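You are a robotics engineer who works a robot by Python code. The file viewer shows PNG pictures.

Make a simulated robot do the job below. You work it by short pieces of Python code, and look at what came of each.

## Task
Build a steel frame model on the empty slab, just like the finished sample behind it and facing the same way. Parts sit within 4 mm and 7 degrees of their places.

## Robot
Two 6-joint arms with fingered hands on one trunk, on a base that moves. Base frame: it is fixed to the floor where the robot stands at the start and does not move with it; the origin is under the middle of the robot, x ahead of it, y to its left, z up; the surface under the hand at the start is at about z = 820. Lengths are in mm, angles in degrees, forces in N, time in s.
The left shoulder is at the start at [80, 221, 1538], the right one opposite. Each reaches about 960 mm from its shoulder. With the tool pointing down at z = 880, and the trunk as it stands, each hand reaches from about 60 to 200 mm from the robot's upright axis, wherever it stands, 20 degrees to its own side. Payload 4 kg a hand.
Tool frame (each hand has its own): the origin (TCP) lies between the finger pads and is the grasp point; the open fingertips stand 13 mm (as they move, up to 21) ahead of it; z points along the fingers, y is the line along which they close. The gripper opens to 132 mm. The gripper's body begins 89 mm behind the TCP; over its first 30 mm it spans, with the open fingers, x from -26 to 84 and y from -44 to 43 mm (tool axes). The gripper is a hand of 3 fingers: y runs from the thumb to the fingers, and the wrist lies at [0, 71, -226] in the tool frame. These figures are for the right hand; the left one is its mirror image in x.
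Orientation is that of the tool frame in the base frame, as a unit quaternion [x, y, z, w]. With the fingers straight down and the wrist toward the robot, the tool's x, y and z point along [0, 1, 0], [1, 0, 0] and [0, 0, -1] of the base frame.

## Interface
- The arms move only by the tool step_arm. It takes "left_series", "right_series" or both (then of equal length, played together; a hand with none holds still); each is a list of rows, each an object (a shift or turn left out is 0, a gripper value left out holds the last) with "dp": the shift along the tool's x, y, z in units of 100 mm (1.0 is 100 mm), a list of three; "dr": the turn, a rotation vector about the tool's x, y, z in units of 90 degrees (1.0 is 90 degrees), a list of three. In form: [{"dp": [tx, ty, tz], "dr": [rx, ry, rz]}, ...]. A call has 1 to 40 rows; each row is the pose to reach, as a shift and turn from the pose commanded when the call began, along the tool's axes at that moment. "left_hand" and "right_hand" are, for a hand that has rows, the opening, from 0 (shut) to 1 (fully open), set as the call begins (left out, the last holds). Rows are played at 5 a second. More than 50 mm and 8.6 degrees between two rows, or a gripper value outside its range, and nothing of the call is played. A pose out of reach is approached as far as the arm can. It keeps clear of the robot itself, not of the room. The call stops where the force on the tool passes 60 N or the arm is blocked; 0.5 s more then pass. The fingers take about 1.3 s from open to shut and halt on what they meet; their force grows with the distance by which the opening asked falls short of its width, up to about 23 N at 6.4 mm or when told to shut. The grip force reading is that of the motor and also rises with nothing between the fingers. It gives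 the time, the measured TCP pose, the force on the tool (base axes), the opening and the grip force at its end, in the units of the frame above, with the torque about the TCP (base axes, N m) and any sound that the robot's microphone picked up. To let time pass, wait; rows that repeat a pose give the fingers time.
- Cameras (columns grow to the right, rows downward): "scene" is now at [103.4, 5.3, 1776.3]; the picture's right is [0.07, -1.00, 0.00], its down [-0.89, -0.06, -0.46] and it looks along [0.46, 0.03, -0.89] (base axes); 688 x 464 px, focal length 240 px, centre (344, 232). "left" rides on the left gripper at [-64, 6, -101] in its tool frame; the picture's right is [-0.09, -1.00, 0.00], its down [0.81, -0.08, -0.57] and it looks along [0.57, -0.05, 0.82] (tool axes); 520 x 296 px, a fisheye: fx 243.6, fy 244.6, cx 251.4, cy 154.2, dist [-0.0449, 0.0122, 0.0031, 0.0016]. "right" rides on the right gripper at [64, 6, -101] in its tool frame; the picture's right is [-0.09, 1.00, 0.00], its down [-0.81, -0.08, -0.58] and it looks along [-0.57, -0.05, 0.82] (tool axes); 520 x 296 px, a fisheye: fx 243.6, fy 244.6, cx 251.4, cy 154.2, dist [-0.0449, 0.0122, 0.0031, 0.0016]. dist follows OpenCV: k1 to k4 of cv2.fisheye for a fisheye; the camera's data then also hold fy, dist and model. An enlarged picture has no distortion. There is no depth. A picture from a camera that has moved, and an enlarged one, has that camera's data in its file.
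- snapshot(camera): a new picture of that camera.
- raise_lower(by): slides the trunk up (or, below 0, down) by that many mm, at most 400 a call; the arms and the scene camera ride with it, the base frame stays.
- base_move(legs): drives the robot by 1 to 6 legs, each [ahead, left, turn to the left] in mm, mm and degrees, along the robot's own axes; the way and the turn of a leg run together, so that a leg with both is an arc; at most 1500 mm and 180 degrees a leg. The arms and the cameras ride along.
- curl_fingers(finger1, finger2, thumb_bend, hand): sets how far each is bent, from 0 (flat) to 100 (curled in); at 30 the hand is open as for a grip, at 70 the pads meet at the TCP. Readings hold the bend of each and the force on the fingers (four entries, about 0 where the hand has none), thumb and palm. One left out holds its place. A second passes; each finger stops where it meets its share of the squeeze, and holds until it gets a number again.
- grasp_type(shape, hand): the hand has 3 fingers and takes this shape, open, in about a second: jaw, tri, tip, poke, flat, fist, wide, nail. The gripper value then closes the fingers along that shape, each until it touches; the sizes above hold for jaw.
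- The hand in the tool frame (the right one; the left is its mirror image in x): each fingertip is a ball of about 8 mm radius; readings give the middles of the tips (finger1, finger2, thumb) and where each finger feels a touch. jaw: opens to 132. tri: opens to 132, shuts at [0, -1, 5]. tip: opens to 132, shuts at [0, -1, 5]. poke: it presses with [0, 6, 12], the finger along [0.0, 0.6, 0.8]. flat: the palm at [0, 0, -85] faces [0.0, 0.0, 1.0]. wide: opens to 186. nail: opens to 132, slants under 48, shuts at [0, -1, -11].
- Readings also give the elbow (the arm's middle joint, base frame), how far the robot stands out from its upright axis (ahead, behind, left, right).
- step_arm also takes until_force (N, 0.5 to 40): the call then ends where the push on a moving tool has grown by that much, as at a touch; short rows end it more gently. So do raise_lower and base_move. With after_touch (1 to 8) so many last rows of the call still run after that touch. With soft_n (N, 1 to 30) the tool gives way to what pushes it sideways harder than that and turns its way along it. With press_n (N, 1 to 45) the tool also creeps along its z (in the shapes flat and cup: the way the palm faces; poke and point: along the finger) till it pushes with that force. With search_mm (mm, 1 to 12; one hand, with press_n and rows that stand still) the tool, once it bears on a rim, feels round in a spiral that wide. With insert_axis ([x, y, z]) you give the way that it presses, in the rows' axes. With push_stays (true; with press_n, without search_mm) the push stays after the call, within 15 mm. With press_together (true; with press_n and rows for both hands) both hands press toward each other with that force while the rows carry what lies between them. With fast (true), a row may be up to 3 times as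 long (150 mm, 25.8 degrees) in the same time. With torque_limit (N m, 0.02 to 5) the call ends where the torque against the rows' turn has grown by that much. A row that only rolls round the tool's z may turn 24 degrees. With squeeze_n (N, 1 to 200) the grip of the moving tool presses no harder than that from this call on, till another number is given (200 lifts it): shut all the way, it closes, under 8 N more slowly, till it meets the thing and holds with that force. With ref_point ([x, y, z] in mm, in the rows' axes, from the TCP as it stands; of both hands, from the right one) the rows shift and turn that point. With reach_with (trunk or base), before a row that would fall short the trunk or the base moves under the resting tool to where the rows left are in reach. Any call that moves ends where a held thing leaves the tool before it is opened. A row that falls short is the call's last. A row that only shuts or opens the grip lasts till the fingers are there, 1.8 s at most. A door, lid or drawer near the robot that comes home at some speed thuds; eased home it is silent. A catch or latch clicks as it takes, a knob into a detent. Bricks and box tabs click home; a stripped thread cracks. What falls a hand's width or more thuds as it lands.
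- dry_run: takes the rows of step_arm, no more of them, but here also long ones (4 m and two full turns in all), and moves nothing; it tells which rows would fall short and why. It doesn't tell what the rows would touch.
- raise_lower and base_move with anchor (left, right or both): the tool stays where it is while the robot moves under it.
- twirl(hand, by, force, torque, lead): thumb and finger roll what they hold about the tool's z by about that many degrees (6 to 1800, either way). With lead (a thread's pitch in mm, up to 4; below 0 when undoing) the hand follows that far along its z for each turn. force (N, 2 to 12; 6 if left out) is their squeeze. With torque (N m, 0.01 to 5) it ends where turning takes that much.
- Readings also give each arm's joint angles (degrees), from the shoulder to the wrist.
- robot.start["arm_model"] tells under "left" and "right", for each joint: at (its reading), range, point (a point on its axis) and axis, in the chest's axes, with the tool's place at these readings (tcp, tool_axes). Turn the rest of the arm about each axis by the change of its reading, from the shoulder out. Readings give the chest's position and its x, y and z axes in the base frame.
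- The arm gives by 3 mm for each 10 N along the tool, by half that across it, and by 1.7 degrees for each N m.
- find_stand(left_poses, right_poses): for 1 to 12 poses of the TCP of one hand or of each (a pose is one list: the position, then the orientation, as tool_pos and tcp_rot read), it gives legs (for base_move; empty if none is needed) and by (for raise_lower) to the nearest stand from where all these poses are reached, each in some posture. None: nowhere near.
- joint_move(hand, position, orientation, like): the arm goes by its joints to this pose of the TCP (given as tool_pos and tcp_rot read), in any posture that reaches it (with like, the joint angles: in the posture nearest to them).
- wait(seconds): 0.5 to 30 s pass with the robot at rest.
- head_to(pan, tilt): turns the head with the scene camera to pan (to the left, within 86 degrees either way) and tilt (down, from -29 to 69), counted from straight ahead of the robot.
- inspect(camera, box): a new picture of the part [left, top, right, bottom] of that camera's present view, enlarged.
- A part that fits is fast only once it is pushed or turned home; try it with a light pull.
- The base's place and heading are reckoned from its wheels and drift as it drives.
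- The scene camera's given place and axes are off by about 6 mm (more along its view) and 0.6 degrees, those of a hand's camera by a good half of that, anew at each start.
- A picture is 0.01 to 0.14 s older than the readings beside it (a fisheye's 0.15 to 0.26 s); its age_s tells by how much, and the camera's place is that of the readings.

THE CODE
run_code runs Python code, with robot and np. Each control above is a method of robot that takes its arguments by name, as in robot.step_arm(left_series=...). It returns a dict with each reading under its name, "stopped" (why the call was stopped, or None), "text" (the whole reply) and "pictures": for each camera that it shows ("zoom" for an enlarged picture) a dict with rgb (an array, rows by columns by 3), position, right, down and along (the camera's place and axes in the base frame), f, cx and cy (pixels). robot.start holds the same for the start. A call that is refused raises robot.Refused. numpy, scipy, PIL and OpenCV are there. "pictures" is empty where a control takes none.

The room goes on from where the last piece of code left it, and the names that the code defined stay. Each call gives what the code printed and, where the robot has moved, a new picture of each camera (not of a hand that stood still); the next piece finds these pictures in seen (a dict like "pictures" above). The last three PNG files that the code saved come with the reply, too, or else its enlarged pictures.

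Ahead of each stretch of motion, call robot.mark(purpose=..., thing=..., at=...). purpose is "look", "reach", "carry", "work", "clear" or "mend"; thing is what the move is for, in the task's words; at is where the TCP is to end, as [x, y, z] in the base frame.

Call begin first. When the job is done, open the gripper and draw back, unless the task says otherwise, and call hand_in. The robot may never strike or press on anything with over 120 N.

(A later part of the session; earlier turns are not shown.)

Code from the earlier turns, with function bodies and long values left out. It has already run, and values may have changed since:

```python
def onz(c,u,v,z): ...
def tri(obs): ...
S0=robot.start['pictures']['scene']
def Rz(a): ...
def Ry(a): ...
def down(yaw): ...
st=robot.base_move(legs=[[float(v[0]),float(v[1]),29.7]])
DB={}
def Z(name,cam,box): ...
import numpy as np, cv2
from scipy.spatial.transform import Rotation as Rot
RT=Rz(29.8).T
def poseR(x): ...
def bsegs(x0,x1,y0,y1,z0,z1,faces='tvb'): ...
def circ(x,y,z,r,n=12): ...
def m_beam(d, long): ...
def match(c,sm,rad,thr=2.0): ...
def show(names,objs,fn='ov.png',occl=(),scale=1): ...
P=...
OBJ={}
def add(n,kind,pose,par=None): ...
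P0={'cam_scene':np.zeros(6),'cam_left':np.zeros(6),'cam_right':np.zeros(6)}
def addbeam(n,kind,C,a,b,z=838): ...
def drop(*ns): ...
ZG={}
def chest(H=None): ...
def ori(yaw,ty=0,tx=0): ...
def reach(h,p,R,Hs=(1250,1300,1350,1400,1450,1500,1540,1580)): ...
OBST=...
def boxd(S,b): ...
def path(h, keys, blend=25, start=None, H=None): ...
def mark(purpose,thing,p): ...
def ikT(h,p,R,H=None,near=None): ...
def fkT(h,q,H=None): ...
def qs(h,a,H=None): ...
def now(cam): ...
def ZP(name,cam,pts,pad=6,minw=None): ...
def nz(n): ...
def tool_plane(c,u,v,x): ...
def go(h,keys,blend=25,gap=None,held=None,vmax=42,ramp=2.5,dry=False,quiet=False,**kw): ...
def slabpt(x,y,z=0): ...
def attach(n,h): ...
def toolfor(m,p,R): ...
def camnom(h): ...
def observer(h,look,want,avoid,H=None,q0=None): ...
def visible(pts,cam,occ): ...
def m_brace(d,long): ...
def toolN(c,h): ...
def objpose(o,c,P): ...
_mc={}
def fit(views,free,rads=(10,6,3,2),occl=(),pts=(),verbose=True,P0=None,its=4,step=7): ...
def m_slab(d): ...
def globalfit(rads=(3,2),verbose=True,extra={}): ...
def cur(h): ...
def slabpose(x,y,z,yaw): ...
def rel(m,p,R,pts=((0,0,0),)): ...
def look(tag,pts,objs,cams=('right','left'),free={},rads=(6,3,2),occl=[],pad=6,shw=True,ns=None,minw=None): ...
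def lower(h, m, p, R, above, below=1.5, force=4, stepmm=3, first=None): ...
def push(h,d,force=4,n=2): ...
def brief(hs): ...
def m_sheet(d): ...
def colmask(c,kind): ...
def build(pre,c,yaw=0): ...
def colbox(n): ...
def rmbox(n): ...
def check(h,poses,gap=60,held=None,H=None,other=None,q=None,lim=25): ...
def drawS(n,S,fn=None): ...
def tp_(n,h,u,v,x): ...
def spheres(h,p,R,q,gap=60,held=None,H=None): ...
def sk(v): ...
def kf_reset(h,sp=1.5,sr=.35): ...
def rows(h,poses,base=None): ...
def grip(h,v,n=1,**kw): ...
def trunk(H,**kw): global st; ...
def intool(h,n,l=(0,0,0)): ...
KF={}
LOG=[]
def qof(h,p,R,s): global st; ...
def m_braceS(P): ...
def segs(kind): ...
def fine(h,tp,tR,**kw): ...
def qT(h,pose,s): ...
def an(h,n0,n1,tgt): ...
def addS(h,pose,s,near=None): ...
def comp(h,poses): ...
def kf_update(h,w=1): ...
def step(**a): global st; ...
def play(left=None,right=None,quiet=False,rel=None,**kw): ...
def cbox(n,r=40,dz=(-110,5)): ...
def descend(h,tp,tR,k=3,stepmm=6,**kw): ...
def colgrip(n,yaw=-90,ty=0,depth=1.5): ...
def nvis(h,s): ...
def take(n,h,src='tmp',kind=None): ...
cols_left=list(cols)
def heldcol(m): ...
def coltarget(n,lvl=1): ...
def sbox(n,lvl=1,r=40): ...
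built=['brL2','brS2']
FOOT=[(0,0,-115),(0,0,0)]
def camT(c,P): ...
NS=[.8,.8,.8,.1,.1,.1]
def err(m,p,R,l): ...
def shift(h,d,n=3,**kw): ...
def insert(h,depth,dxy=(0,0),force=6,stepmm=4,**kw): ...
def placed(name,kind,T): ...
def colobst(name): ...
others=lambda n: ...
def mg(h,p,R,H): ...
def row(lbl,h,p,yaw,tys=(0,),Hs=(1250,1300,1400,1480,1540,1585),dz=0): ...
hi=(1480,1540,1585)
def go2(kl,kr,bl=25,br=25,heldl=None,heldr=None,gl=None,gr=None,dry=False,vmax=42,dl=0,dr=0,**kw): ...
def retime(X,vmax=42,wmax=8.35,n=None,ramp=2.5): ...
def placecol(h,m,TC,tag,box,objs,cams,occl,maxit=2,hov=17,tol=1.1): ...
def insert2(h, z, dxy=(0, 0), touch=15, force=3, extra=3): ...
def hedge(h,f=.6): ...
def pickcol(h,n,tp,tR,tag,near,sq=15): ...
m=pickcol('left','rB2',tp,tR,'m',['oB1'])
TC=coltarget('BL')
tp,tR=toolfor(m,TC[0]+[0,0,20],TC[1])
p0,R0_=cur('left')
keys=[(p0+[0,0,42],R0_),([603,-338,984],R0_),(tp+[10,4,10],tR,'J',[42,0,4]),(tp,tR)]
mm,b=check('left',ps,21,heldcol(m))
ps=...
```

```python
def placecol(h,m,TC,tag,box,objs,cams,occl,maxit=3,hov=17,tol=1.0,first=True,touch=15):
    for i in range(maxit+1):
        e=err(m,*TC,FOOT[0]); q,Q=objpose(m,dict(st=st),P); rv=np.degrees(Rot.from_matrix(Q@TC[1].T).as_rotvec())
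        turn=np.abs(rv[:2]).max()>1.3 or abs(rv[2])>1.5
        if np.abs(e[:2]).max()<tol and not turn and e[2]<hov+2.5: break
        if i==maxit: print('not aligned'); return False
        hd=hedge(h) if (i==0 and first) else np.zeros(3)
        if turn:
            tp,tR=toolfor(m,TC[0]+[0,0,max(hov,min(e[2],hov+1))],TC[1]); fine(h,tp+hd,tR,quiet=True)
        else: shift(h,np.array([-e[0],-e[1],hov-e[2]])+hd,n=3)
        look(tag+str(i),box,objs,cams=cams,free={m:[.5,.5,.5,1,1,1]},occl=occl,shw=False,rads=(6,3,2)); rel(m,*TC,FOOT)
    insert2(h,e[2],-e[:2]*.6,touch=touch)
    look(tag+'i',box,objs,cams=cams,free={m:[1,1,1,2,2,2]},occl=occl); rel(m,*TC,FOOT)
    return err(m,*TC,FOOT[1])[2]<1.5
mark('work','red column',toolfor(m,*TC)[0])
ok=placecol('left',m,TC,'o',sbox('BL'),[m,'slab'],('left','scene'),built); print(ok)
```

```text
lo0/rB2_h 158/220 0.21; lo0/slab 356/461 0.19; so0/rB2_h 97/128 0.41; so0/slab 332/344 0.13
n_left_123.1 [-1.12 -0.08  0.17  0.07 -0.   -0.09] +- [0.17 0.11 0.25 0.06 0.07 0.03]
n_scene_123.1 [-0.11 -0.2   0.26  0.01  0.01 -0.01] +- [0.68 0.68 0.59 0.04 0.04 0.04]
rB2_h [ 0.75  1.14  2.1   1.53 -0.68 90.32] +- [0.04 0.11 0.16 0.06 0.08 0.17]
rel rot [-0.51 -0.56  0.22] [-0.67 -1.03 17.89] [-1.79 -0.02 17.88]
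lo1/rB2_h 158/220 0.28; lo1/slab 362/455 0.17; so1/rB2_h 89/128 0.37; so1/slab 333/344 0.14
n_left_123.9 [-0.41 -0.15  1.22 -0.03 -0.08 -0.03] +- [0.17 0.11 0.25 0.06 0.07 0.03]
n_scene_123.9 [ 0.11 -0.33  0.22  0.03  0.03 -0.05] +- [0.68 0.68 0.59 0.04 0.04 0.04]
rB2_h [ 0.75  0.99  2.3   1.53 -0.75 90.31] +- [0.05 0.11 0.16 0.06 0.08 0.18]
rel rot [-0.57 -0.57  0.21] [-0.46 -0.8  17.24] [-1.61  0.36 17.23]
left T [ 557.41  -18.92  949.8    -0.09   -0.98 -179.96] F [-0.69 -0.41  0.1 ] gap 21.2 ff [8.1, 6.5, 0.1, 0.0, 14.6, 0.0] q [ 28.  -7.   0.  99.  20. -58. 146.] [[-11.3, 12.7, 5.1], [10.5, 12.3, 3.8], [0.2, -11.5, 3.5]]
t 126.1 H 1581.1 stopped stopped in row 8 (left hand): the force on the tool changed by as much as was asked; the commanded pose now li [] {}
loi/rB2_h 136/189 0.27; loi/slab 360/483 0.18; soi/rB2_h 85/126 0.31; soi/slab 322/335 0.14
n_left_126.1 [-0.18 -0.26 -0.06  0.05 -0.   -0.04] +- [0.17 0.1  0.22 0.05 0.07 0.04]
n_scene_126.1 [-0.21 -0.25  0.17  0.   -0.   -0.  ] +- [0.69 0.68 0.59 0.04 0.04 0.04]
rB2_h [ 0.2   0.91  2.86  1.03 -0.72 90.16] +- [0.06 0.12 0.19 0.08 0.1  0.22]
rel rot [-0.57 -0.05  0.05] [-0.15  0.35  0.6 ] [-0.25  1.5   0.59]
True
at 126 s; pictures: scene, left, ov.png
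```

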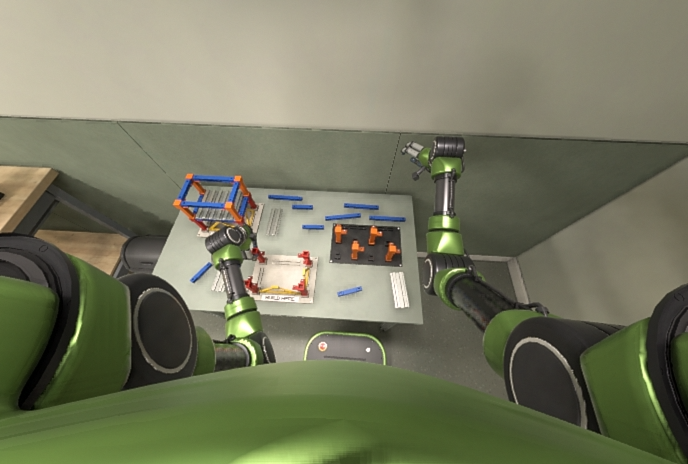

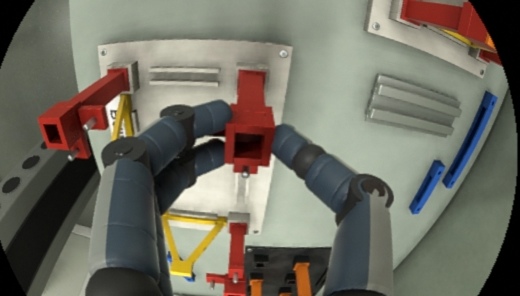

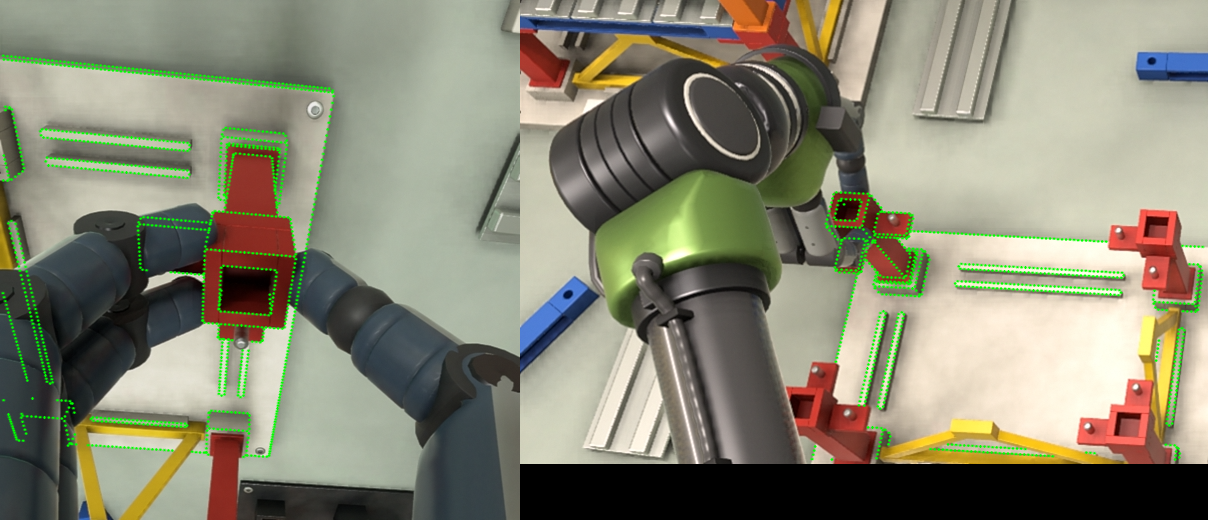

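```python
mark('clear','red column',cur('left')[0]+[0,0,30])
grip('left',0.26)
placed('cBL','red',TC); colobst('cBL')
RC=['cFL','cFR','cBL','cBR']
look('p',[slabpt(x,y,z) for x in(-80,80) for y in(-115,115) for z in(0,104)],RC+['slab'],cams=('left','scene'),free={c:[.5,.5,.3,.5,.5,1.5] for c in RC},occl=built,shw=False)
C=camT(DB['sI_left'],P); addbeam('bLF','bS',C,(204,290),(130,360),838); ZG['bLF']=0
def addsheet(n,C,uvs,z=828):
    cs=np.array([onz(C,*uv,z) for uv in uvs]); d=cs[0]+cs[1]-cs[2]-cs[3]; add(n,'sheet',[*cs.mean(0),0,0,np.degrees(np.arctan2(d[1],d[0]))])
addsheet('shL',C,[(276,257),(337,262),(279,422),(217,416)]); addsheet('shB',C,[(519,14),(571,18),(542,151),(486,147)])
ZP('lp_sh','left',[P['shB'][:3]+[x,y,0] for x in(-80,80) for y in(-35,35)])
VSh={'sI_left':['bLF','shL','shB'],'rI_sh':['bLF','shL'],'rC_3':['shB'],'lp_sh':['shB'],'sA_rf':['shR']}
for n in VSh: DB[n]['occl']=[]
fit(VSh,{'bLF':[3,3,0,0,0,3],**{s:[3,3,3,0,0,2] for s in('shL','shB','shR')}},rads=(8,4),verbose=False)
fit(VSh,{'bLF':[3,3,0,0,0,3],**{s:[3,3,3,0,0,2] for s in('shL','shB','shR')},'dsheet':[2,2,0,1,1,2],nz('lp_sh'):NS},rads=(4,3,2))
show(['lp_sh','rI_sh'],VSh,'ov.png')
row('Lside98','left',slabpt(0,100,98),90,(0,-8),hi,15); row('bRF','left',[*P['bRF'][:2],834],18,(0,-8),hi,40); row('bLF','left',[*P['bLF'][:2],834],P['bLF'][5]-90,(0,),hi,40)
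```

```text
left T [ 557.12  -19.22  950.1    -0.09   -0.98 -179.9 ] F [-0.62  0.12  0.5 ] gap 33.8 ff [0.1, 0.3, 0.1, 0.0, 0.0, 0.0] q [ 28.  -7.   0.  99.  20. -58. 147.] 
t 127.5 H 1581.2 stopped  [] {}
[[-12.1, 25.8, 4.8], [11.9, 23.7, 4.2], [0.0, -26.2, 4.4]]
lp 0.23; sp 0.21
n_left_127.5 [-0.23  0.14 -0.1   0.04  0.02 -0.06] +- [0.15 0.13 0.21 0.06 0.06 0.05]
n_scene_127.5 [ 0.14 -0.31 -0.31  0.01 -0.    0.02] +- [0.63 0.63 0.44 0.04 0.04 0.03]
cFL [426.87 -21.55 952.19   0.02  -0.03   0.95] +- [0.15 0.13 0.17 0.11 0.13 0.23]
cFR [ 428.12 -222.56  952.16    0.02   -0.08   90.  ] +- [0.19 0.19 0.29 0.17 0.16 0.4 ]
cBL [556.93 -21.15 952.09   0.08   0.02 -89.78] +- [0.16 0.15 0.2  0.13 0.15 0.32]
cBR [ 557.54 -222.02  952.02    0.13   -0.01 -179.88] +- [0.17 0.17 0.2  0.17 0.18 0.38]
bLF [494.92 236.38 838.     0.     0.   147.06] 78.85565535252618
sI_left/bLF 75/87 0.55; sI_left/shL 212/217 0.25; sI_left/shB 167/173 0.29; rI_sh/bLF 123/136 0.33; rI_sh/shL 322/400 0.54; rC_3/shB 195/261 0.62; lp_sh/shB 239/413 0.72; sA_rf/shR 261/288 0.39
bLF [493.99 235.21 838.     0.     0.   147.33] +- [0.11 0.12 0.19]
shL [492.63 142.04 829.28   0.     0.    -3.35] +- [0.12 0.14 0.11 0.07]
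shB [761.07 -26.23 829.99   0.     0.    -0.59] +- [0.21 0.14 0.13 0.08]
shR [ 472.58 -608.93  825.75    0.      0.      6.95] +- [0.47 0.4  1.76 0.08]
dsheet [73.26 28.1   2.   13.88  5.4   7.72] +- [0.09 0.06 0.04 0.04 0.06]
n_left_127.5 [ 1.43  0.08 -0.45  0.04  0.1  -0.11] +- [0.35 0.35 0.5  0.09 0.08 0.07]
Lside98   l yaw 90 ty 0 1480:-13(107,72) 1540:-6(98,64) 1585:0(91,60)
Lside98   l yaw 90 ty -8 1480:-10(111,65) 1540:-2(102,58) 1585:3(94,53)
bRF       l yaw 18 ty 0 1480:-4(88,56) 1540:4(75,50) 1585:11(63,46)
bRF       l yaw 18 ty -8 1480:0(91,49) 1540:7(79,43) 1585:13(68,39)
bLF       l yaw 57 ty 0 1480:-4(24,2) 1540:-- 1585:--
at 128 s; pictures: scene, left, ov.png
```

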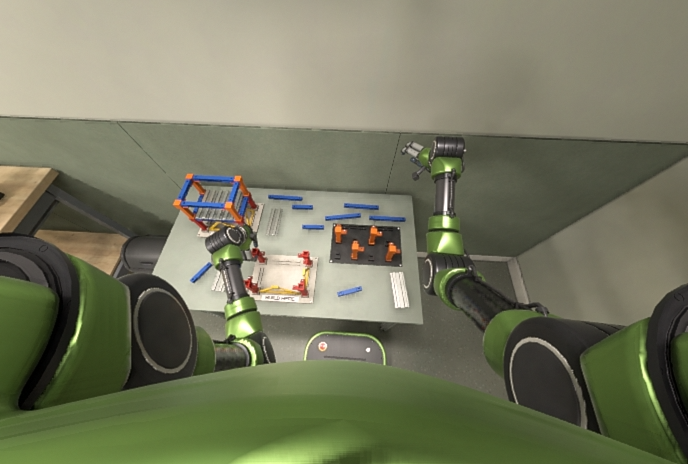

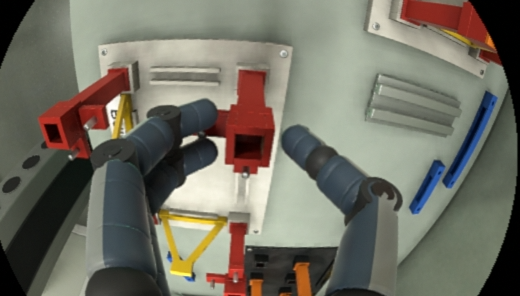

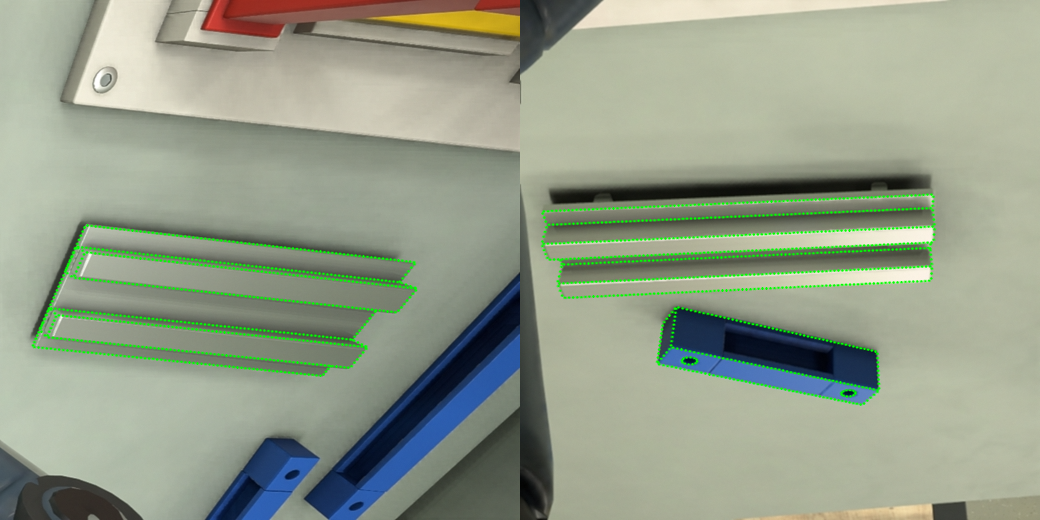

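```python
for c in RC: colobst(c)
def beamgrip(n,yaw,ty=0,along=0,z=837.3):
    p=np.r_[P[n][:2],z]; Rg=ori(yaw,ty); p=p+down(yaw)@[along,0,0]
    c=p-[0,0,4.6]; return c-Rg@[0,-.4,4.6],Rg
def bbox(n,L=None,r=30,dz=(-18,5)):
    p,R=objpose(n,dict(st=st),P); L=L or (95 if OBJ[n][0]=='bL' else 60)
    return [p+R@np.array([x,y,z],float) for x in(-L,L) for y in(-r,r) for z in dz]
n='bRF'; tp,tR=beamgrip(n,P[n][5]-90); p0,R0_=cur('left')
keys=[(p0+[0,0,60],R0_),([500,-310,1000],ori(75,-12),'j'),(tp+[0,0,70],tR@Ry(-4),'j'),(tp+[0,0,24],tR)]
ps=retime(path('left',keys,blend=40)); mm,b=check('left',ps,32)
if mm>1.5 and min(v[0] for v in b.values())>=1:
    mark('reach','short beam',tp); play(left=ps,left_hand=0.26)
    vv=look('q',bbox(n),[n],cams=('left',),rads=(14,8,4,2),ns=[1.2]*3+[.1]*3)
    print(intool('left',n),cur('left')[0]-ps[-1][0],KF['left'][0]-ps[-1][0])
```

```text
left 25 rows; joint margin 9@22 dq 7 end q [ -31.    4.    0.   72.   30. -103.   49.] {'cBL': (2, 0), 'cBLb': (18, 0), 'cBLc': (13, 0), 'cBLp': (18, 0), 'cBLq': (4, 0)}
left T [ 452.1  -403.2   861.2    -0.07   -0.15   17.85] F [ 0.5  -0.74 -1.  ] gap 33.6 ff [0.0, 0.0, 0.0, 0.0, 0.1, 0.0] q [ -32.    4.    0.   72.   30. -102.   49.] 
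t 133.8 H 1580.1 stopped  [] {}
lq/bRF 133/155 0.24
n_left_133.8 [-0.61 -0.79  0.5   0.    0.    0.  ] +- [0.06 0.08 0.22 0.1  0.1  0.05]
[ 1.15 -0.04 23.8 ] [-0.06 -1.2   0.4 ] [ 0.21 -0.14 -0.06]
at 134 s; pictures: scene, left, ov.png
```

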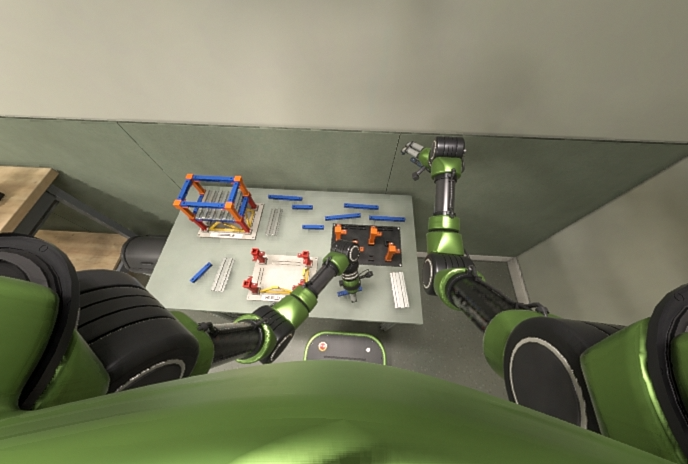

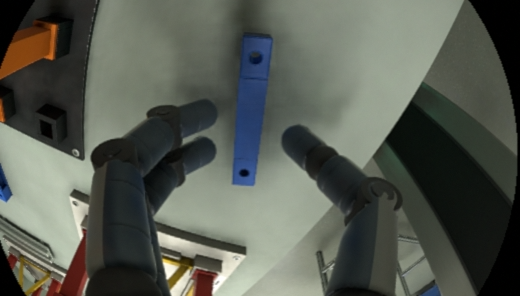

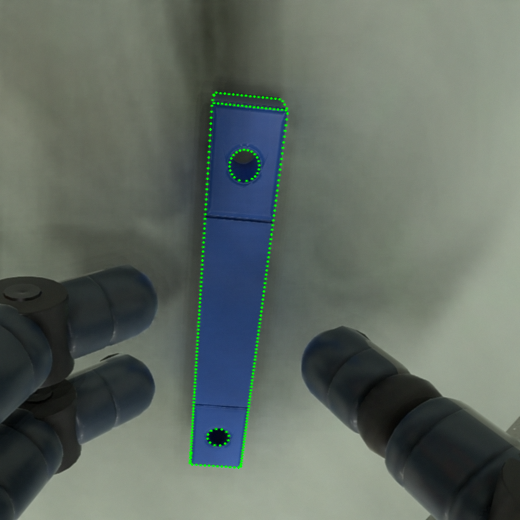

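```python
def pickbeam(h,n,tp,tR,tag,sq=15):
    descend(h,tp+hedge(h),tR,quiet=True,until_force=5)
    look(tag,bbox(n),[n],cams=(h,),shw=False,rads=(8,4,2)); print('grip error in tool',tR.T@(cur(h)[0]-tp),st['stopped'],st[h+'_finger forces'])
    grip(h,0.0,squeeze_n=sq)
    nz_='n_%s_%.1f'%(h,st['time']); P[nz_]=P['n_%s_%.1f'%(h,LOG[-2]['t'])].copy()
    m=attach(n,h); ZG[n]=0
    look(tag+'g',bbox(m),[m],cams=(h,),free={m:[1.5,1.5,1.5,3,3,2]},ns=[0]*6,rads=(10,6,3,2))
    return m
m=pickbeam('left','bRF',tp,tR,'r')
```

```text
lr/bRF 135/158 0.28
n_left_135.3 [-0.57 -0.18  0.08 -0.    0.   -0.01] +- [0.05 0.08 0.19 0.1  0.1  0.05]
grip error in tool [-0.86  0.22 -0.58] None [0.0, 0.1, 0.0, 0.0, 0.0, 0.0]
left T [ 452.5  -403.31  837.6    -0.07   -0.15   17.85] F [-0.67  0.04 -0.1 ] gap 9.8 ff [7.3, 7.6, 0.0, 0.0, 14.6, 0.0] q [-32.   6.   0.  66.  30. -98.  47.] [[-12.3, 9.5, 4.2], [11.7, 8.5, 3.6], [-0.6, -7.2, 1.7]]
t 137.1 H 1580.1 stopped  [] {}
[[-12.0, 11.2, 5.2], [12.3, 11.0, 4.7], [-0.1, -10.3, 2.7]]
lrg/bRF_h 134/158 0.37
n_left_137.1 [-0.57 -0.18  0.08 -0.    0.   -0.01] +- []
bRF_h [ 1.19  1.2   3.66  1.97 -0.74 92.07] +- [0.04 0.13 0.34 1.98 0.36 0.06]
at 137 s; pictures: scene, left, ov.png
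```

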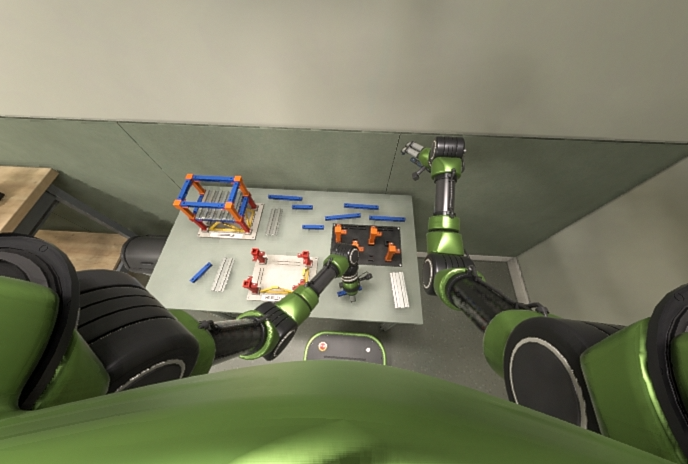

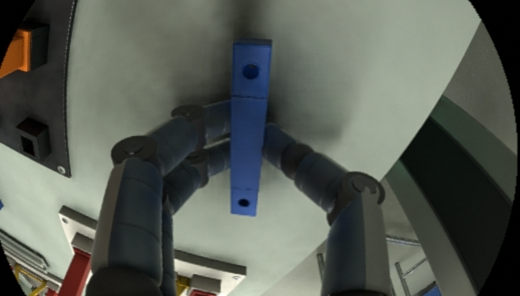

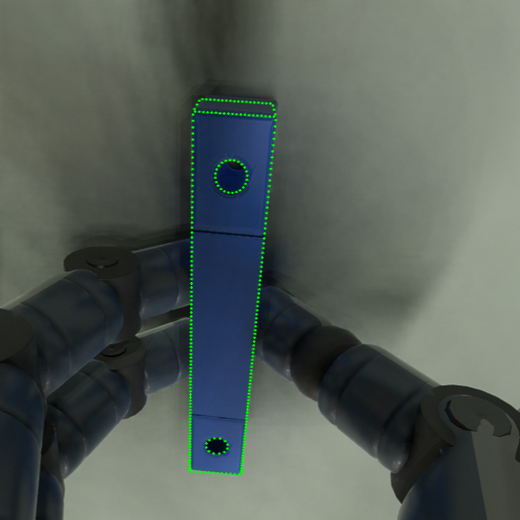

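```python
def m_beam(d,long):
    e,w,hh,hr,hs,ft=d; s=hs+(35 if long else 0); L=s+e; g=s-e
    S=bsegs(-L,L,-w,w,-hh,0,'tvb')+circ(s,0,0,hr)+circ(-s,0,0,hr)
    for a in(1,-1):
        S+=[[(a*g,-w,0),(a*g,w,0)]]
        S+=[[(-g,a*w,-ft),(g,a*w,-ft)],[(-g,a*w,-hh+ft),(g,a*w,-hh+ft)],[(g,a*w,-ft),(g,a*w,-hh+ft)],[(-g,a*w,-ft),(-g,a*w,-hh+ft)]]
    return S,[(-L,L,-w,w,-hh,0)]
P['dbeam'][5]=3; _mc.clear()
fit({'rI_sh':['bLF'],'rC_3':['b2','lb1','lb2'],'lr':['bRF'],'lq':['bRF'],'sA_mid':['b2','lb2','b3','b4'],'lC_rack':['b2']},{'dbeam':[.2,.1,1,.2,.1,1]},rads=(3,2))
PINS=dict(R=(('FR',(0,-26)),('BR',(26,0))),L=(('FL',(26,0)),('BL',(0,-26))),F=(('FL',(0,-26)),('FR',(26,0))),B=(('BL',(26,0)),('BR',(0,-26))))
def beamtarget(side,yawnear,pre='c'):
    pp=[]
    for c,l in PINS[side]:
        x=P[pre+c]; pp.append(x[:3]+poseR(x)@np.array([*l,-20.1]))
    d=pp[1]-pp[0]; w=np.degrees(np.arctan2(d[1],d[0])); w=w+180*np.round((yawnear-w)/180)
    print('pin distance',np.linalg.norm(d))
    return (pp[0]+pp[1])/2+[0,0,P['dbeam'][2]],Rz(w)
def heldbeam(m):
    x=P[m]; R=poseR(x); L=(86 if OBJ[m][0]=='bL' else 51)-8
    return [(*(down(0).T@(x[:3]+R@np.array([t,0,-8.8]))),10) for t in np.linspace(-L,L,9)]
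def ENDS(m): s=P['dbeam'][4]+(35 if OBJ[m][0]=='bL' else 0); return [(s,0,-17.6),(-s,0,-17.6)]
TBm=beamtarget('R',90+P[m][5]); tp,tR=toolfor(m,TBm[0]+[0,0,27],TBm[1]); p0,R0_=cur('left')
keys=[(p0+[0,0,45],R0_),([470,-330,1000],ori(60,-8),'j'),(tp+[0,0,28],tR,'j'),(tp,tR)]
ps=retime(path('left',keys,blend=30),vmax=36); mm,b=check('left',ps,10,heldbeam(m))
```

```text
rI_sh 0.37; rC_3 0.21; lr 0.29; lq 0.29; sA_mid 0.30; lC_rack 0.24
dbeam [11.71  7.98 17.39  3.31 39.08  1.89] +- [0.04 0.02 0.08 0.05 0.03 0.14]
pin distance 77.42218937489262
left 13 rows; joint margin 10@2 dq 8 end q [  4. -12.   0. 108.  38. -97.  89.] {'table': (9, 0), 'cFR': (8, 12), 'cFRq': (14, 12), 'cBR': (8, 12), 'cBRp': (15, 12)}
at 137 s; pictures: none, as the robot has not moved
```

```python
mark('carry','short beam',tp-[0,0,27]); play(left=ps)
def tbox(T,L=70,r=35,dz=(-30,35)): return [T[0]+T[1]@np.array([x,y,z],float) for x in(-L,L) for y in(-r,r) for z in dz]
vv=look('s',tbox(TBm),[m,'cFR','cBR','slab'],cams=('left','scene'),free={m:[1,1,1,4,2,2]},occl=built,rads=(8,5,3,2))
rel(m,*TBm,ENDS(m))
```

```text
left T [ 496.72 -223.28  973.2    -0.75   -2.06   88.34] F [ 0.09 -0.05 -0.1 ] gap 9.1 ff [8.0, 9.1, 0.0, 0.0, 16.3, 0.0] q [  3. -12.   0. 108.  38. -97.  89.] [[-12.3, 8.8, 2.7], [10.3, 8.2, 4.4], [0.1, -8.3, 1.7]]
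t 140.2 H 1580.1 stopped  [] {}
ls/bRF_h 150/175 0.26; ls/cFR 23/44 0.44; ls/cBR 114/121 0.34; ls/slab 151/233 0.18; ss/bRF_h 54/136 0.44; ss/cFR 97/109 0.32; ss/cBR 2/90 1.32; ss/slab 350/633 0.27
n_left_140.2 [-0.78 -0.7   0.65 -0.08  0.06  0.1 ] +- [0.05 0.07 0.17 0.05 0.05 0.05]
n_scene_140.2 [ 0.08 -0.06 -0.37  0.   -0.01  0.01] +- [0.6  0.57 0.54 0.03 0.04 0.04]
bRF_h [ 0.65  1.    4.17  4.39  1.17 92.42] +- [0.04 0.11 0.26 0.92 0.27 0.07]
rel rot [-2.42 -1.97  0.45] [ 2.71 -2.2  27.35] [ 2.66 -1.53 30.01]
at 140 s; pictures: scene, left, ov.png
```

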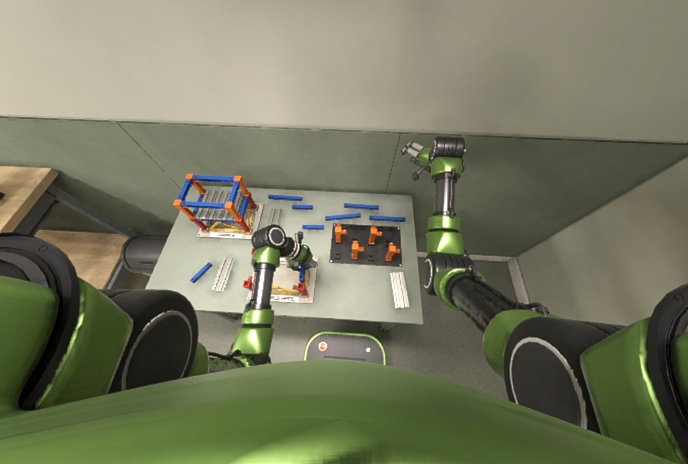

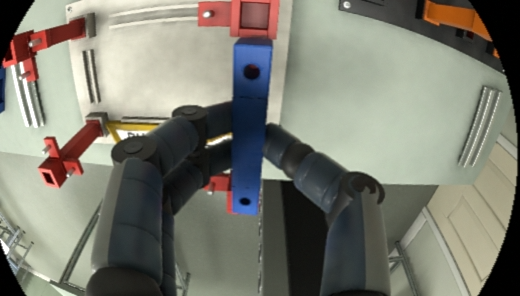

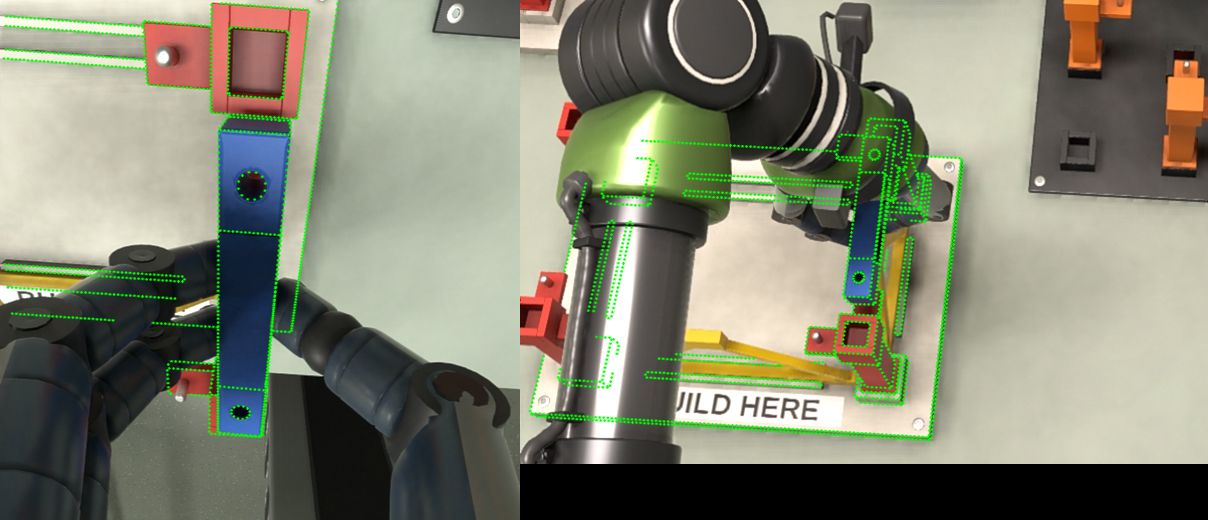

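```python
def endzoom(tag,h,m,objs,vv):
    p,R=objpose(m,dict(st=st),P); s=ENDS(m)[0][0]
    for i,g in enumerate((1,-1)):
        n=h[0]+tag+'e%d'%i
        try: ZP(n,h,[p+R@np.array([g*s+x,y,z]) for x in(-14,20) for y in(-14,14) for z in(0,-18)],pad=2,minw=45)
        except Exception as ex: print('no view',i); continue
        DB[n]['occl']=list(built); vv[n]=list(objs)
    return vv
vv=endzoom('s','left',m,[m,'cFR','cBR'],vv)
vv['ss']=[m,'cFR','slab']
fit(vv,{m:[1,1,1,4,2,2],**{nz(n):NS for n in vv}},rads=(5,3,2),P0=P0)
rel(m,*TBm,ENDS(m)); show(['lse0','lse1'],vv,'ov.png',occl=built)
```

```text
ls 0.25; ss 0.29; lse0 0.50; lse1 0.23
bRF_h [ 0.69  0.86  4.49  5.95  1.49 92.44] +- [0.01 0.03 0.06 0.04 0.05 0.01]
n_left_140.2 [-0.73 -0.82  0.91 -0.04  0.05  0.15] +- [0.02 0.03 0.05 0.04 0.03 0.02]
n_scene_140.2 [ 0.21 -0.25 -0.32  0.01  0.    0.01] +- [0.6  0.54 0.54 0.03 0.04 0.04]
rel rot [-3.94 -2.31  0.46] [ 3.01 -2.79 27.74] [ 2.94 -2.06 30.84]
at 140 s; pictures: ov.png
```

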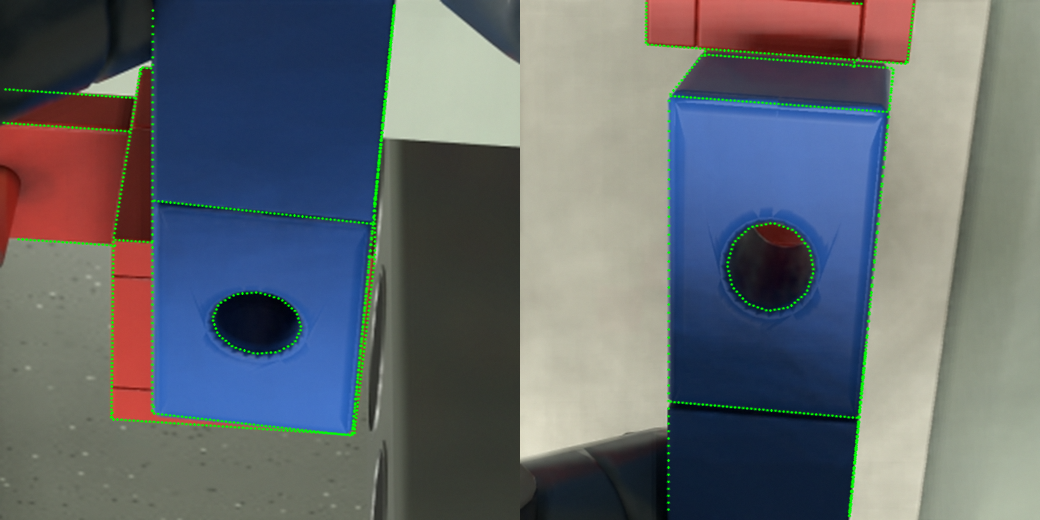

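```python
def lookbeam(tag,h,m,T,objs,cams,free=[.5,.5,.5,1.5,1,1],shw=False):
    L=ENDS(m)[0][0]+30
    vv=look(tag,tbox(T,L),objs,cams=cams,occl=built,rads=(),shw=False)
    oh=objs[h] if isinstance(objs,dict) else objs
    fr={m:free,**{nz(n):NS for n in vv}}
    fit(vv,fr,rads=(8,4),P0=P0,verbose=False)
    vv=endzoom(tag,h,m,[o for o in oh if o!='slab'],vv)
    fit(vv,fr,rads=(5,3,2),P0=P0,verbose=False)
    print(m,P[m]); rel(m,*T,ENDS(m))
    if shw: show([n for n in vv if 'e0' not in n[-2:]][:3],vv,'ov.png',occl=built)
    return vv
def beamfine(h,m,T,above,hd=0,guard=3):
    tp,tR=toolfor(m,T[0]+[0,0,above],T[1]); tp=tp+hd; p0,R0=cur(h); rv=Rot.from_matrix(R0.T@tR).as_rotvec(); dz=p0[2]-tp[2]
    k=max(2,int(np.ceil(np.degrees(np.linalg.norm(rv))/2.5))); ps=[]
    z1=p0[2]-min(dz,3) if dz>0 else tp[2]
    for i in range(1,k+1): a=i/k; ps.append((np.r_[p0[:2]+(tp[:2]-p0[:2])*a,p0[2]+(z1-p0[2])*a],R0@Rot.from_rotvec(rv*a).as_matrix()))
    n=max(1,int(np.ceil((z1-tp[2])/4.5)))
    for i in range(1,n+1): ps.append((np.r_[tp[:2],z1+(tp[2]-z1)*i/n],tR))
    play(**{h:ps},rel=True,quiet=True,until_force=guard); 
    if st['stopped']: print('STOPPED',st['stopped'][:60])
OB={'left':[m,'cFR','cBR','slab'],'scene':[m,'cFR','slab']}
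mark('work','short beam',toolfor(m,*TBm)[0])
beamfine('left',m,TBm,14.5,hedge('left'))
vv=lookbeam('t','left',m,TBm,OB,('left','scene'),shw=True)
```

```text
bRF_h [ 0.71  0.85  4.54  5.9   1.48 92.44]
rel rot [ 0.21 -0.2  -0.15] [-0.12 -0.01 14.31] [-0.12 -0.22 14.58]
at 142 s; pictures: scene, left, ov.png
```

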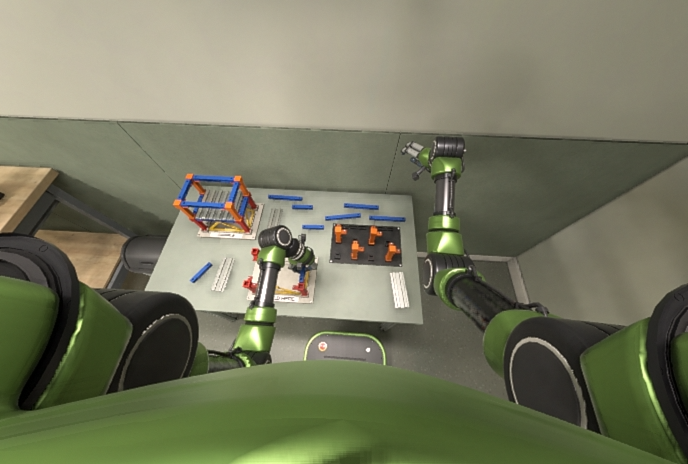

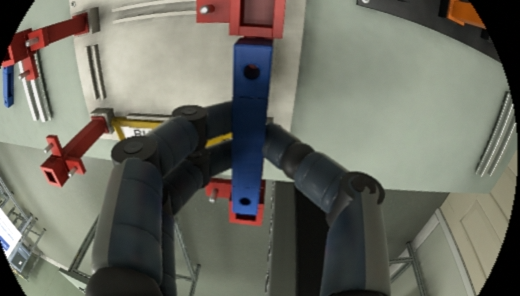

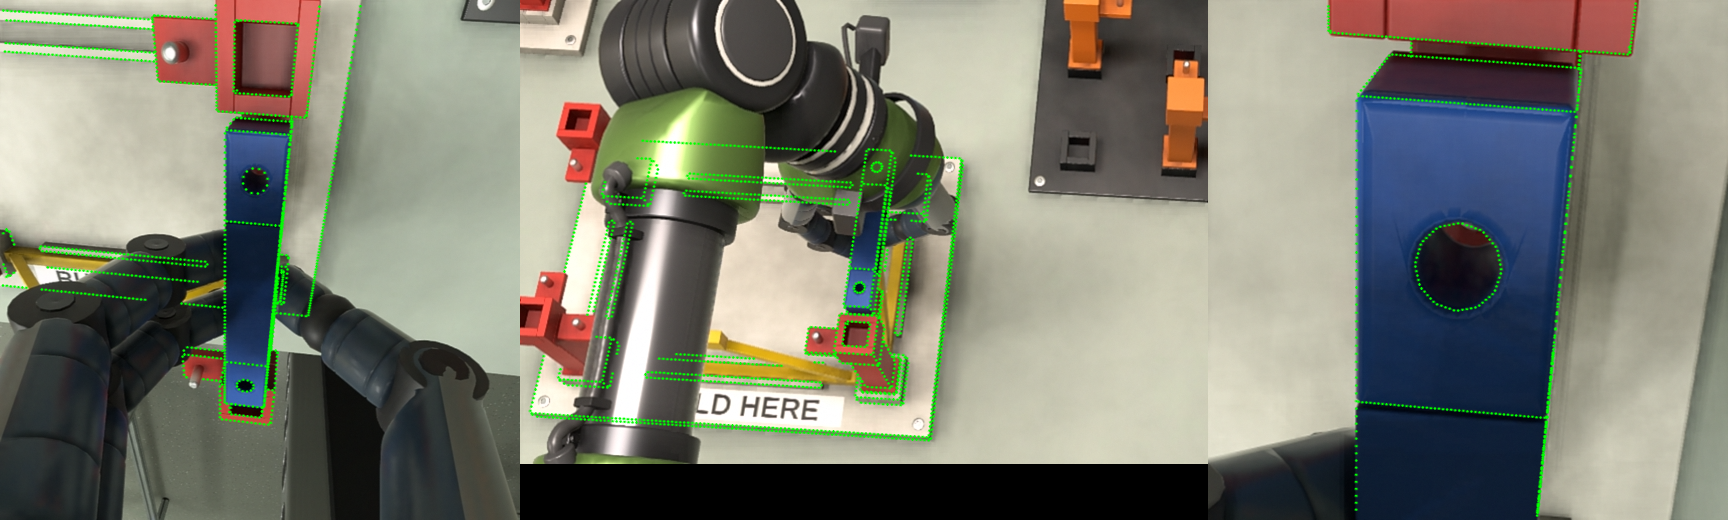

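```python
insert2('left',14.4,(0,0),touch=11,force=4)
vv=lookbeam('u','left',m,TBm,OB,('left','scene'),free=[1,1,1,2,1.5,1.5],shw=False)
ez=[err(m,*TBm,l)[2] for l in ENDS(m)]
if max(ez)<2:
    mark('clear','short beam',cur('left')[0]+[0,0,30]); grip('left',0.24)
    placed('R1','bS',TBm)
    vv=look('v',tbox(TBm),['R1','cFR','cBR','slab'],cams=('left','scene'),free={'R1':[1,1,1,2,1,1],'cFR':[.5,.5,.2,.5,.5,1],'cBR':[.5,.5,.2,.5,.5,1]},occl=built)
    rel('R1',*TBm,ENDS(m))
```

```text
left T [ 494.76 -223.08  944.4     1.51   -5.91   87.58] F [ 0.74 -0.31 -0.1 ] gap 8.6 ff [10.2, 9.8, 0.0, 0.1, 17.6, 0.0] q [  1. -11.   0. 103.  34. -94.  90.] [[-12.3, 7.5, 4.4], [11.6, 6.8, 2.9], [0.4, -7.7, 3.0]]
t 144.0 H 1580.3 stopped stopped in row 8 (left hand): the force on the tool changed by as much as was asked; the commanded pose now li [] {}
bRF_h [ 0.53  0.85  4.37  6.15  1.04 92.18]
rel rot [-0.12  0.26 -0.39] [-0.22  0.35  0.68] [-0.22 -0.19  0.33]
left T [ 493.11 -221.33  945.1     1.62   -5.94   87.58] F [ 0.01 -0.58  0.4 ] gap 31.7 ff [0.0, 0.0, 0.0, 0.0, 0.1, 0.0] q [  1. -11.   0. 103.  34. -94.  90.] 
t 145.3 H 1580.4 stopped  [] {}
[[-12.2, 23.7, 4.5], [11.6, 24.2, 4.9], [-0.1, -24.7, 3.9]]
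lv/R1 165/191 0.17; lv/cFR 89/97 0.17; lv/cBR 118/133 0.25; lv/slab 183/260 0.17; sv/R1 64/124 0.37; sv/cFR 98/107 0.27; sv/slab 352/632 0.22
n_left_145.3 [-0.07 -0.06 -0.28 -0.    0.06  0.01] +- [0.16 0.12 0.17 0.06 0.07 0.05]
n_scene_145.3 [ 0.04 -0.3  -0.13  0.01 -0.    0.02] +- [0.67 0.62 0.53 0.04 0.04 0.04]
R1 [ 492.34 -221.52  949.48   -0.03   -0.46 -180.17] +- [0.18 0.13 0.33 0.33 0.34 0.1 ]
cFR [ 428.13 -222.38  952.12    0.09    0.07   89.83] +- [0.16 0.14 0.15 0.16 0.12 0.31]
cBR [ 557.57 -222.29  952.16    0.06   -0.03 -179.91] +- [0.17 0.15 0.18 0.23 0.32 0.22]
rel rot [ 0.03  0.46 -0.48] [-0.63  1.14  0.42] [-0.63  0.49 -0.21]
at 145 s; pictures: scene, left, ov.png
```

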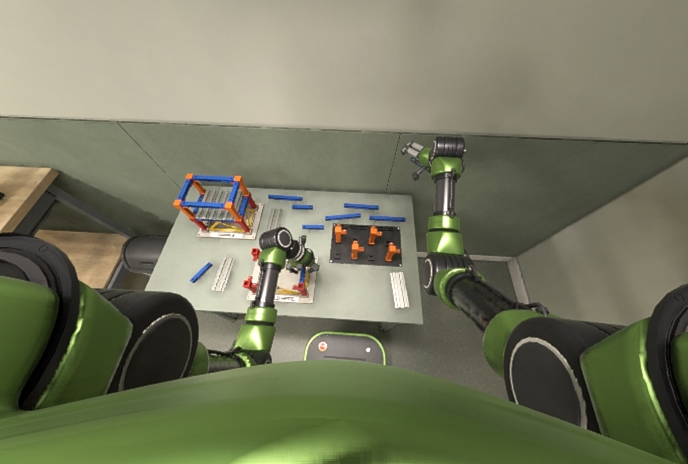

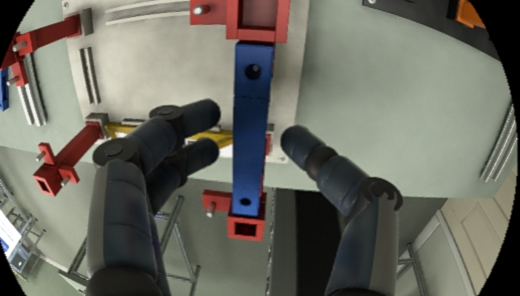

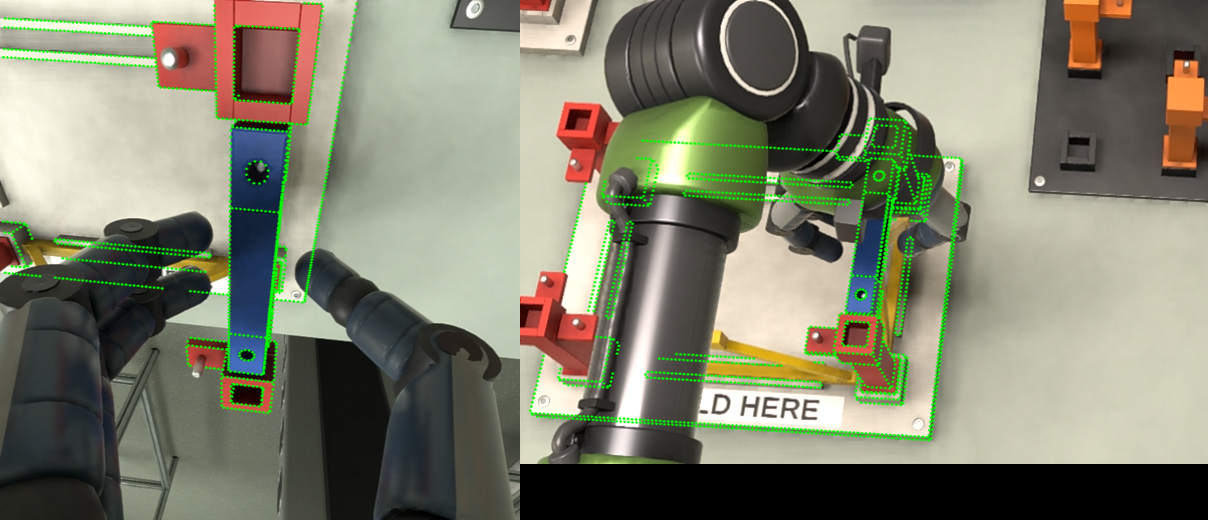

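```python
def beamobst(n):
    x=P[n]; R=poseR(x); L=86 if OBJ[n][0]=='bL' else 51
    c=np.array([x[:3]+R@np.array([a,b,z],float) for a in(-L,L) for b in(-8,8) for z in(-17.5,0)]); OBST[n]=tuple(np.stack([c.min(0),c.max(0)],1).ravel())
beamobst('R1')
c=Z('sw','scene',[255,165,369,242]); C=camT(c,P)
c2=DB['rA_2']; print(onz(camT(c2,P),519,500,821))
HL=1300
gl=beamgrip('lb1',P['lb1'][5]+90); gr=beamgrip('b4',P['b4'][5]+90)
dz=np.array([0,0,st['chest position'][2]-HL])
for h,g in(('left',gl),('right',gr)):
    for up in(0,30,100): print(h,up,ikT(h,g[0]+[0,0,up],g[1],HL))
p0,R0_=cur('left')
kl=[(p0+[0,0,55],R0_),(gl[0]+dz+[0,0,30],gl[1],'j')]; kr=[(gr[0]+dz+[0,0,30],gr[1],'j')]
a,b=go2(kl,kr,bl=40,dry=True)
check('left',[(gl[0],gl[1])],32,H=HL,other=[gr],q=ikT('left',*gl,HL)[1],lim=60); check('right',[gr],32,H=HL,other=[gl],q=ikT('right',*gr,HL)[1],lim=60)
```

```text
[ 963.42 -671.51  821.  ]
left 0 (np.float64(7.011893594981984), array([ 11.4 ,  49.08,   0.  ,  44.13,   9.66, -53.89, 164.99]))
left 30 (np.float64(6.02285345973408), array([ 11.4 ,  49.01,   0.  ,  49.26,   9.11, -58.88, 165.98]))
left 100 (np.float64(4.342760547455043), array([ 11.4 ,  50.99,   0.  ,  57.24,   8.37, -68.72, 167.66]))
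right 0 (np.float64(13.155053685529424), array([ -16.97,   45.93,    0.  ,   50.1 ,  -13.58,  -57.79, -158.84]))
right 30 (np.float64(11.895460736944983), array([ -16.97,   46.2 ,    0.  ,   54.6 ,  -12.96,  -62.43, -160.1 ]))
right 100 (np.float64(9.627394345771648), array([ -16.98,   48.61,    0.  ,   61.86,  -12.07,  -71.88, -162.37]))
left 18 rows; joint margin 6@15 dq 6 end q [ 11.  49.   0.  49.   9. -59. 166.] {'brR4': (15, 0), 'cFRc': (25, 0), 'cBRb': (22, 0), 'cBRp': (24, 0), 'R1': (7, 0), 'wall': (23, 15)}
right 18 rows; joint margin 12@17 dq 7 end q [ -17.   46.    0.   55.  -13.  -62. -160.] {}
every row is in reach
left 1 rows; joint margin 7@0 dq 0 end q [ 11.  49.   0.  44.  10. -54. 165.] {'table': (5, 0), 'wall': (23, 0), 'sample': (54, 0)}
right 1 rows; joint margin 13@0 dq 0 end q [ -17.   46.    0.   50.  -14.  -58. -159.] {'table': (5, 0), 'wall': (53, 0)}
at 145 s; pictures: scene, 366_zoom.png
```

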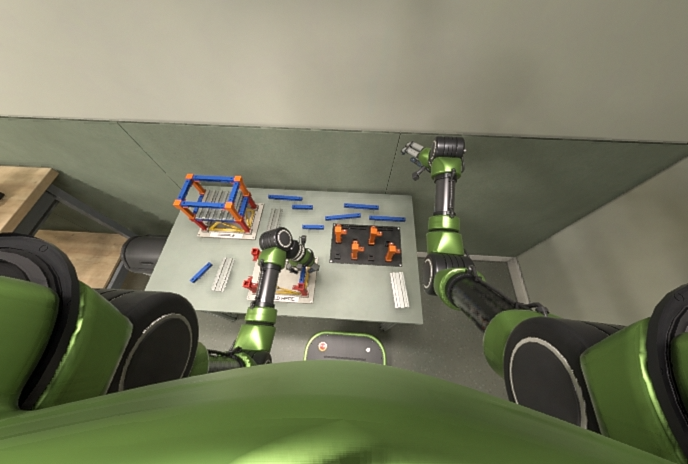

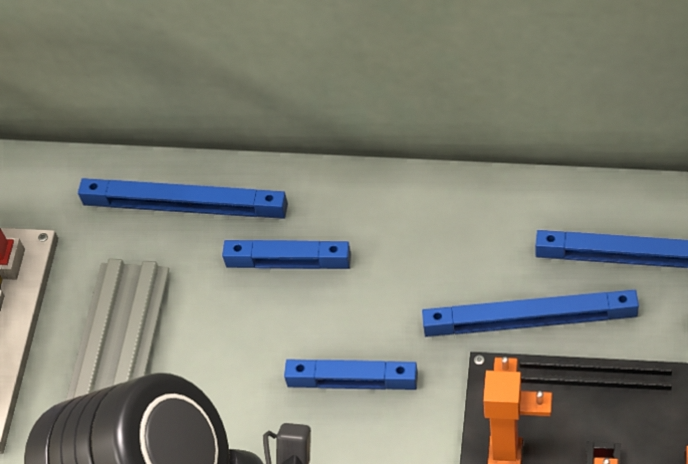

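```python
print(onz(C,50,141,821),onz(C,650,169,821))
c=Z('sw2','scene',[410,215,524,292]); C2=camT(c,P)
c3=now('scene'); C3=camT(c3,P); C1=camT(dict(DB['sA_rack'],**{k:S0[k] for k in('f','cx','cy')}),P)
```

```text
[961.75  73.62 821.  ] [ 963.08 -444.57  821.  ]
at 145 s; pictures: 369_zoom.png
```

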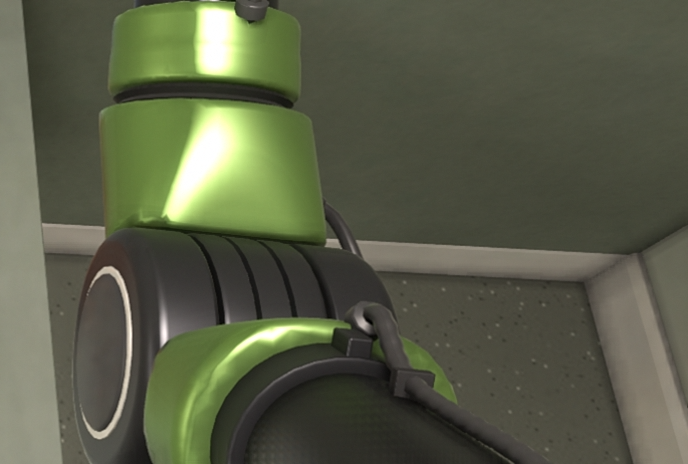

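```python
print(onz(C2,583,281,0),onz(C2,60,254,0),onz(C2,400,273,0))
# the vertical panel joint on the wall, from two head positions
print(tri([(C3,400,133),(camT(dict(DB['sA_rack'],**{k:S0[k] for k in('f','cx','cy')}),P),401,124)]))
Cs=dict(S0); Cs={**Cs,'position':RT@S0['position'],'right':RT@S0['right'],'down':RT@S0['down'],'along':RT@S0['along']}
print(tri([(C3,119,122),(Cs,62,168)]))
```

```text
[  973.83 -1656.2      0.  ] [ 970.29 -963.33    0.  ] [  970.51 -1414.91     0.  ]
(array([1035.48, -571.32, 1138.79]), [2.3126997288418987, 2.3126997288421083])
(array([ 964.35,  529.7 , 1192.09]), [2.0364618960433005, 2.0364618960431793])
at 145 s; pictures: none, as the robot has not moved
```

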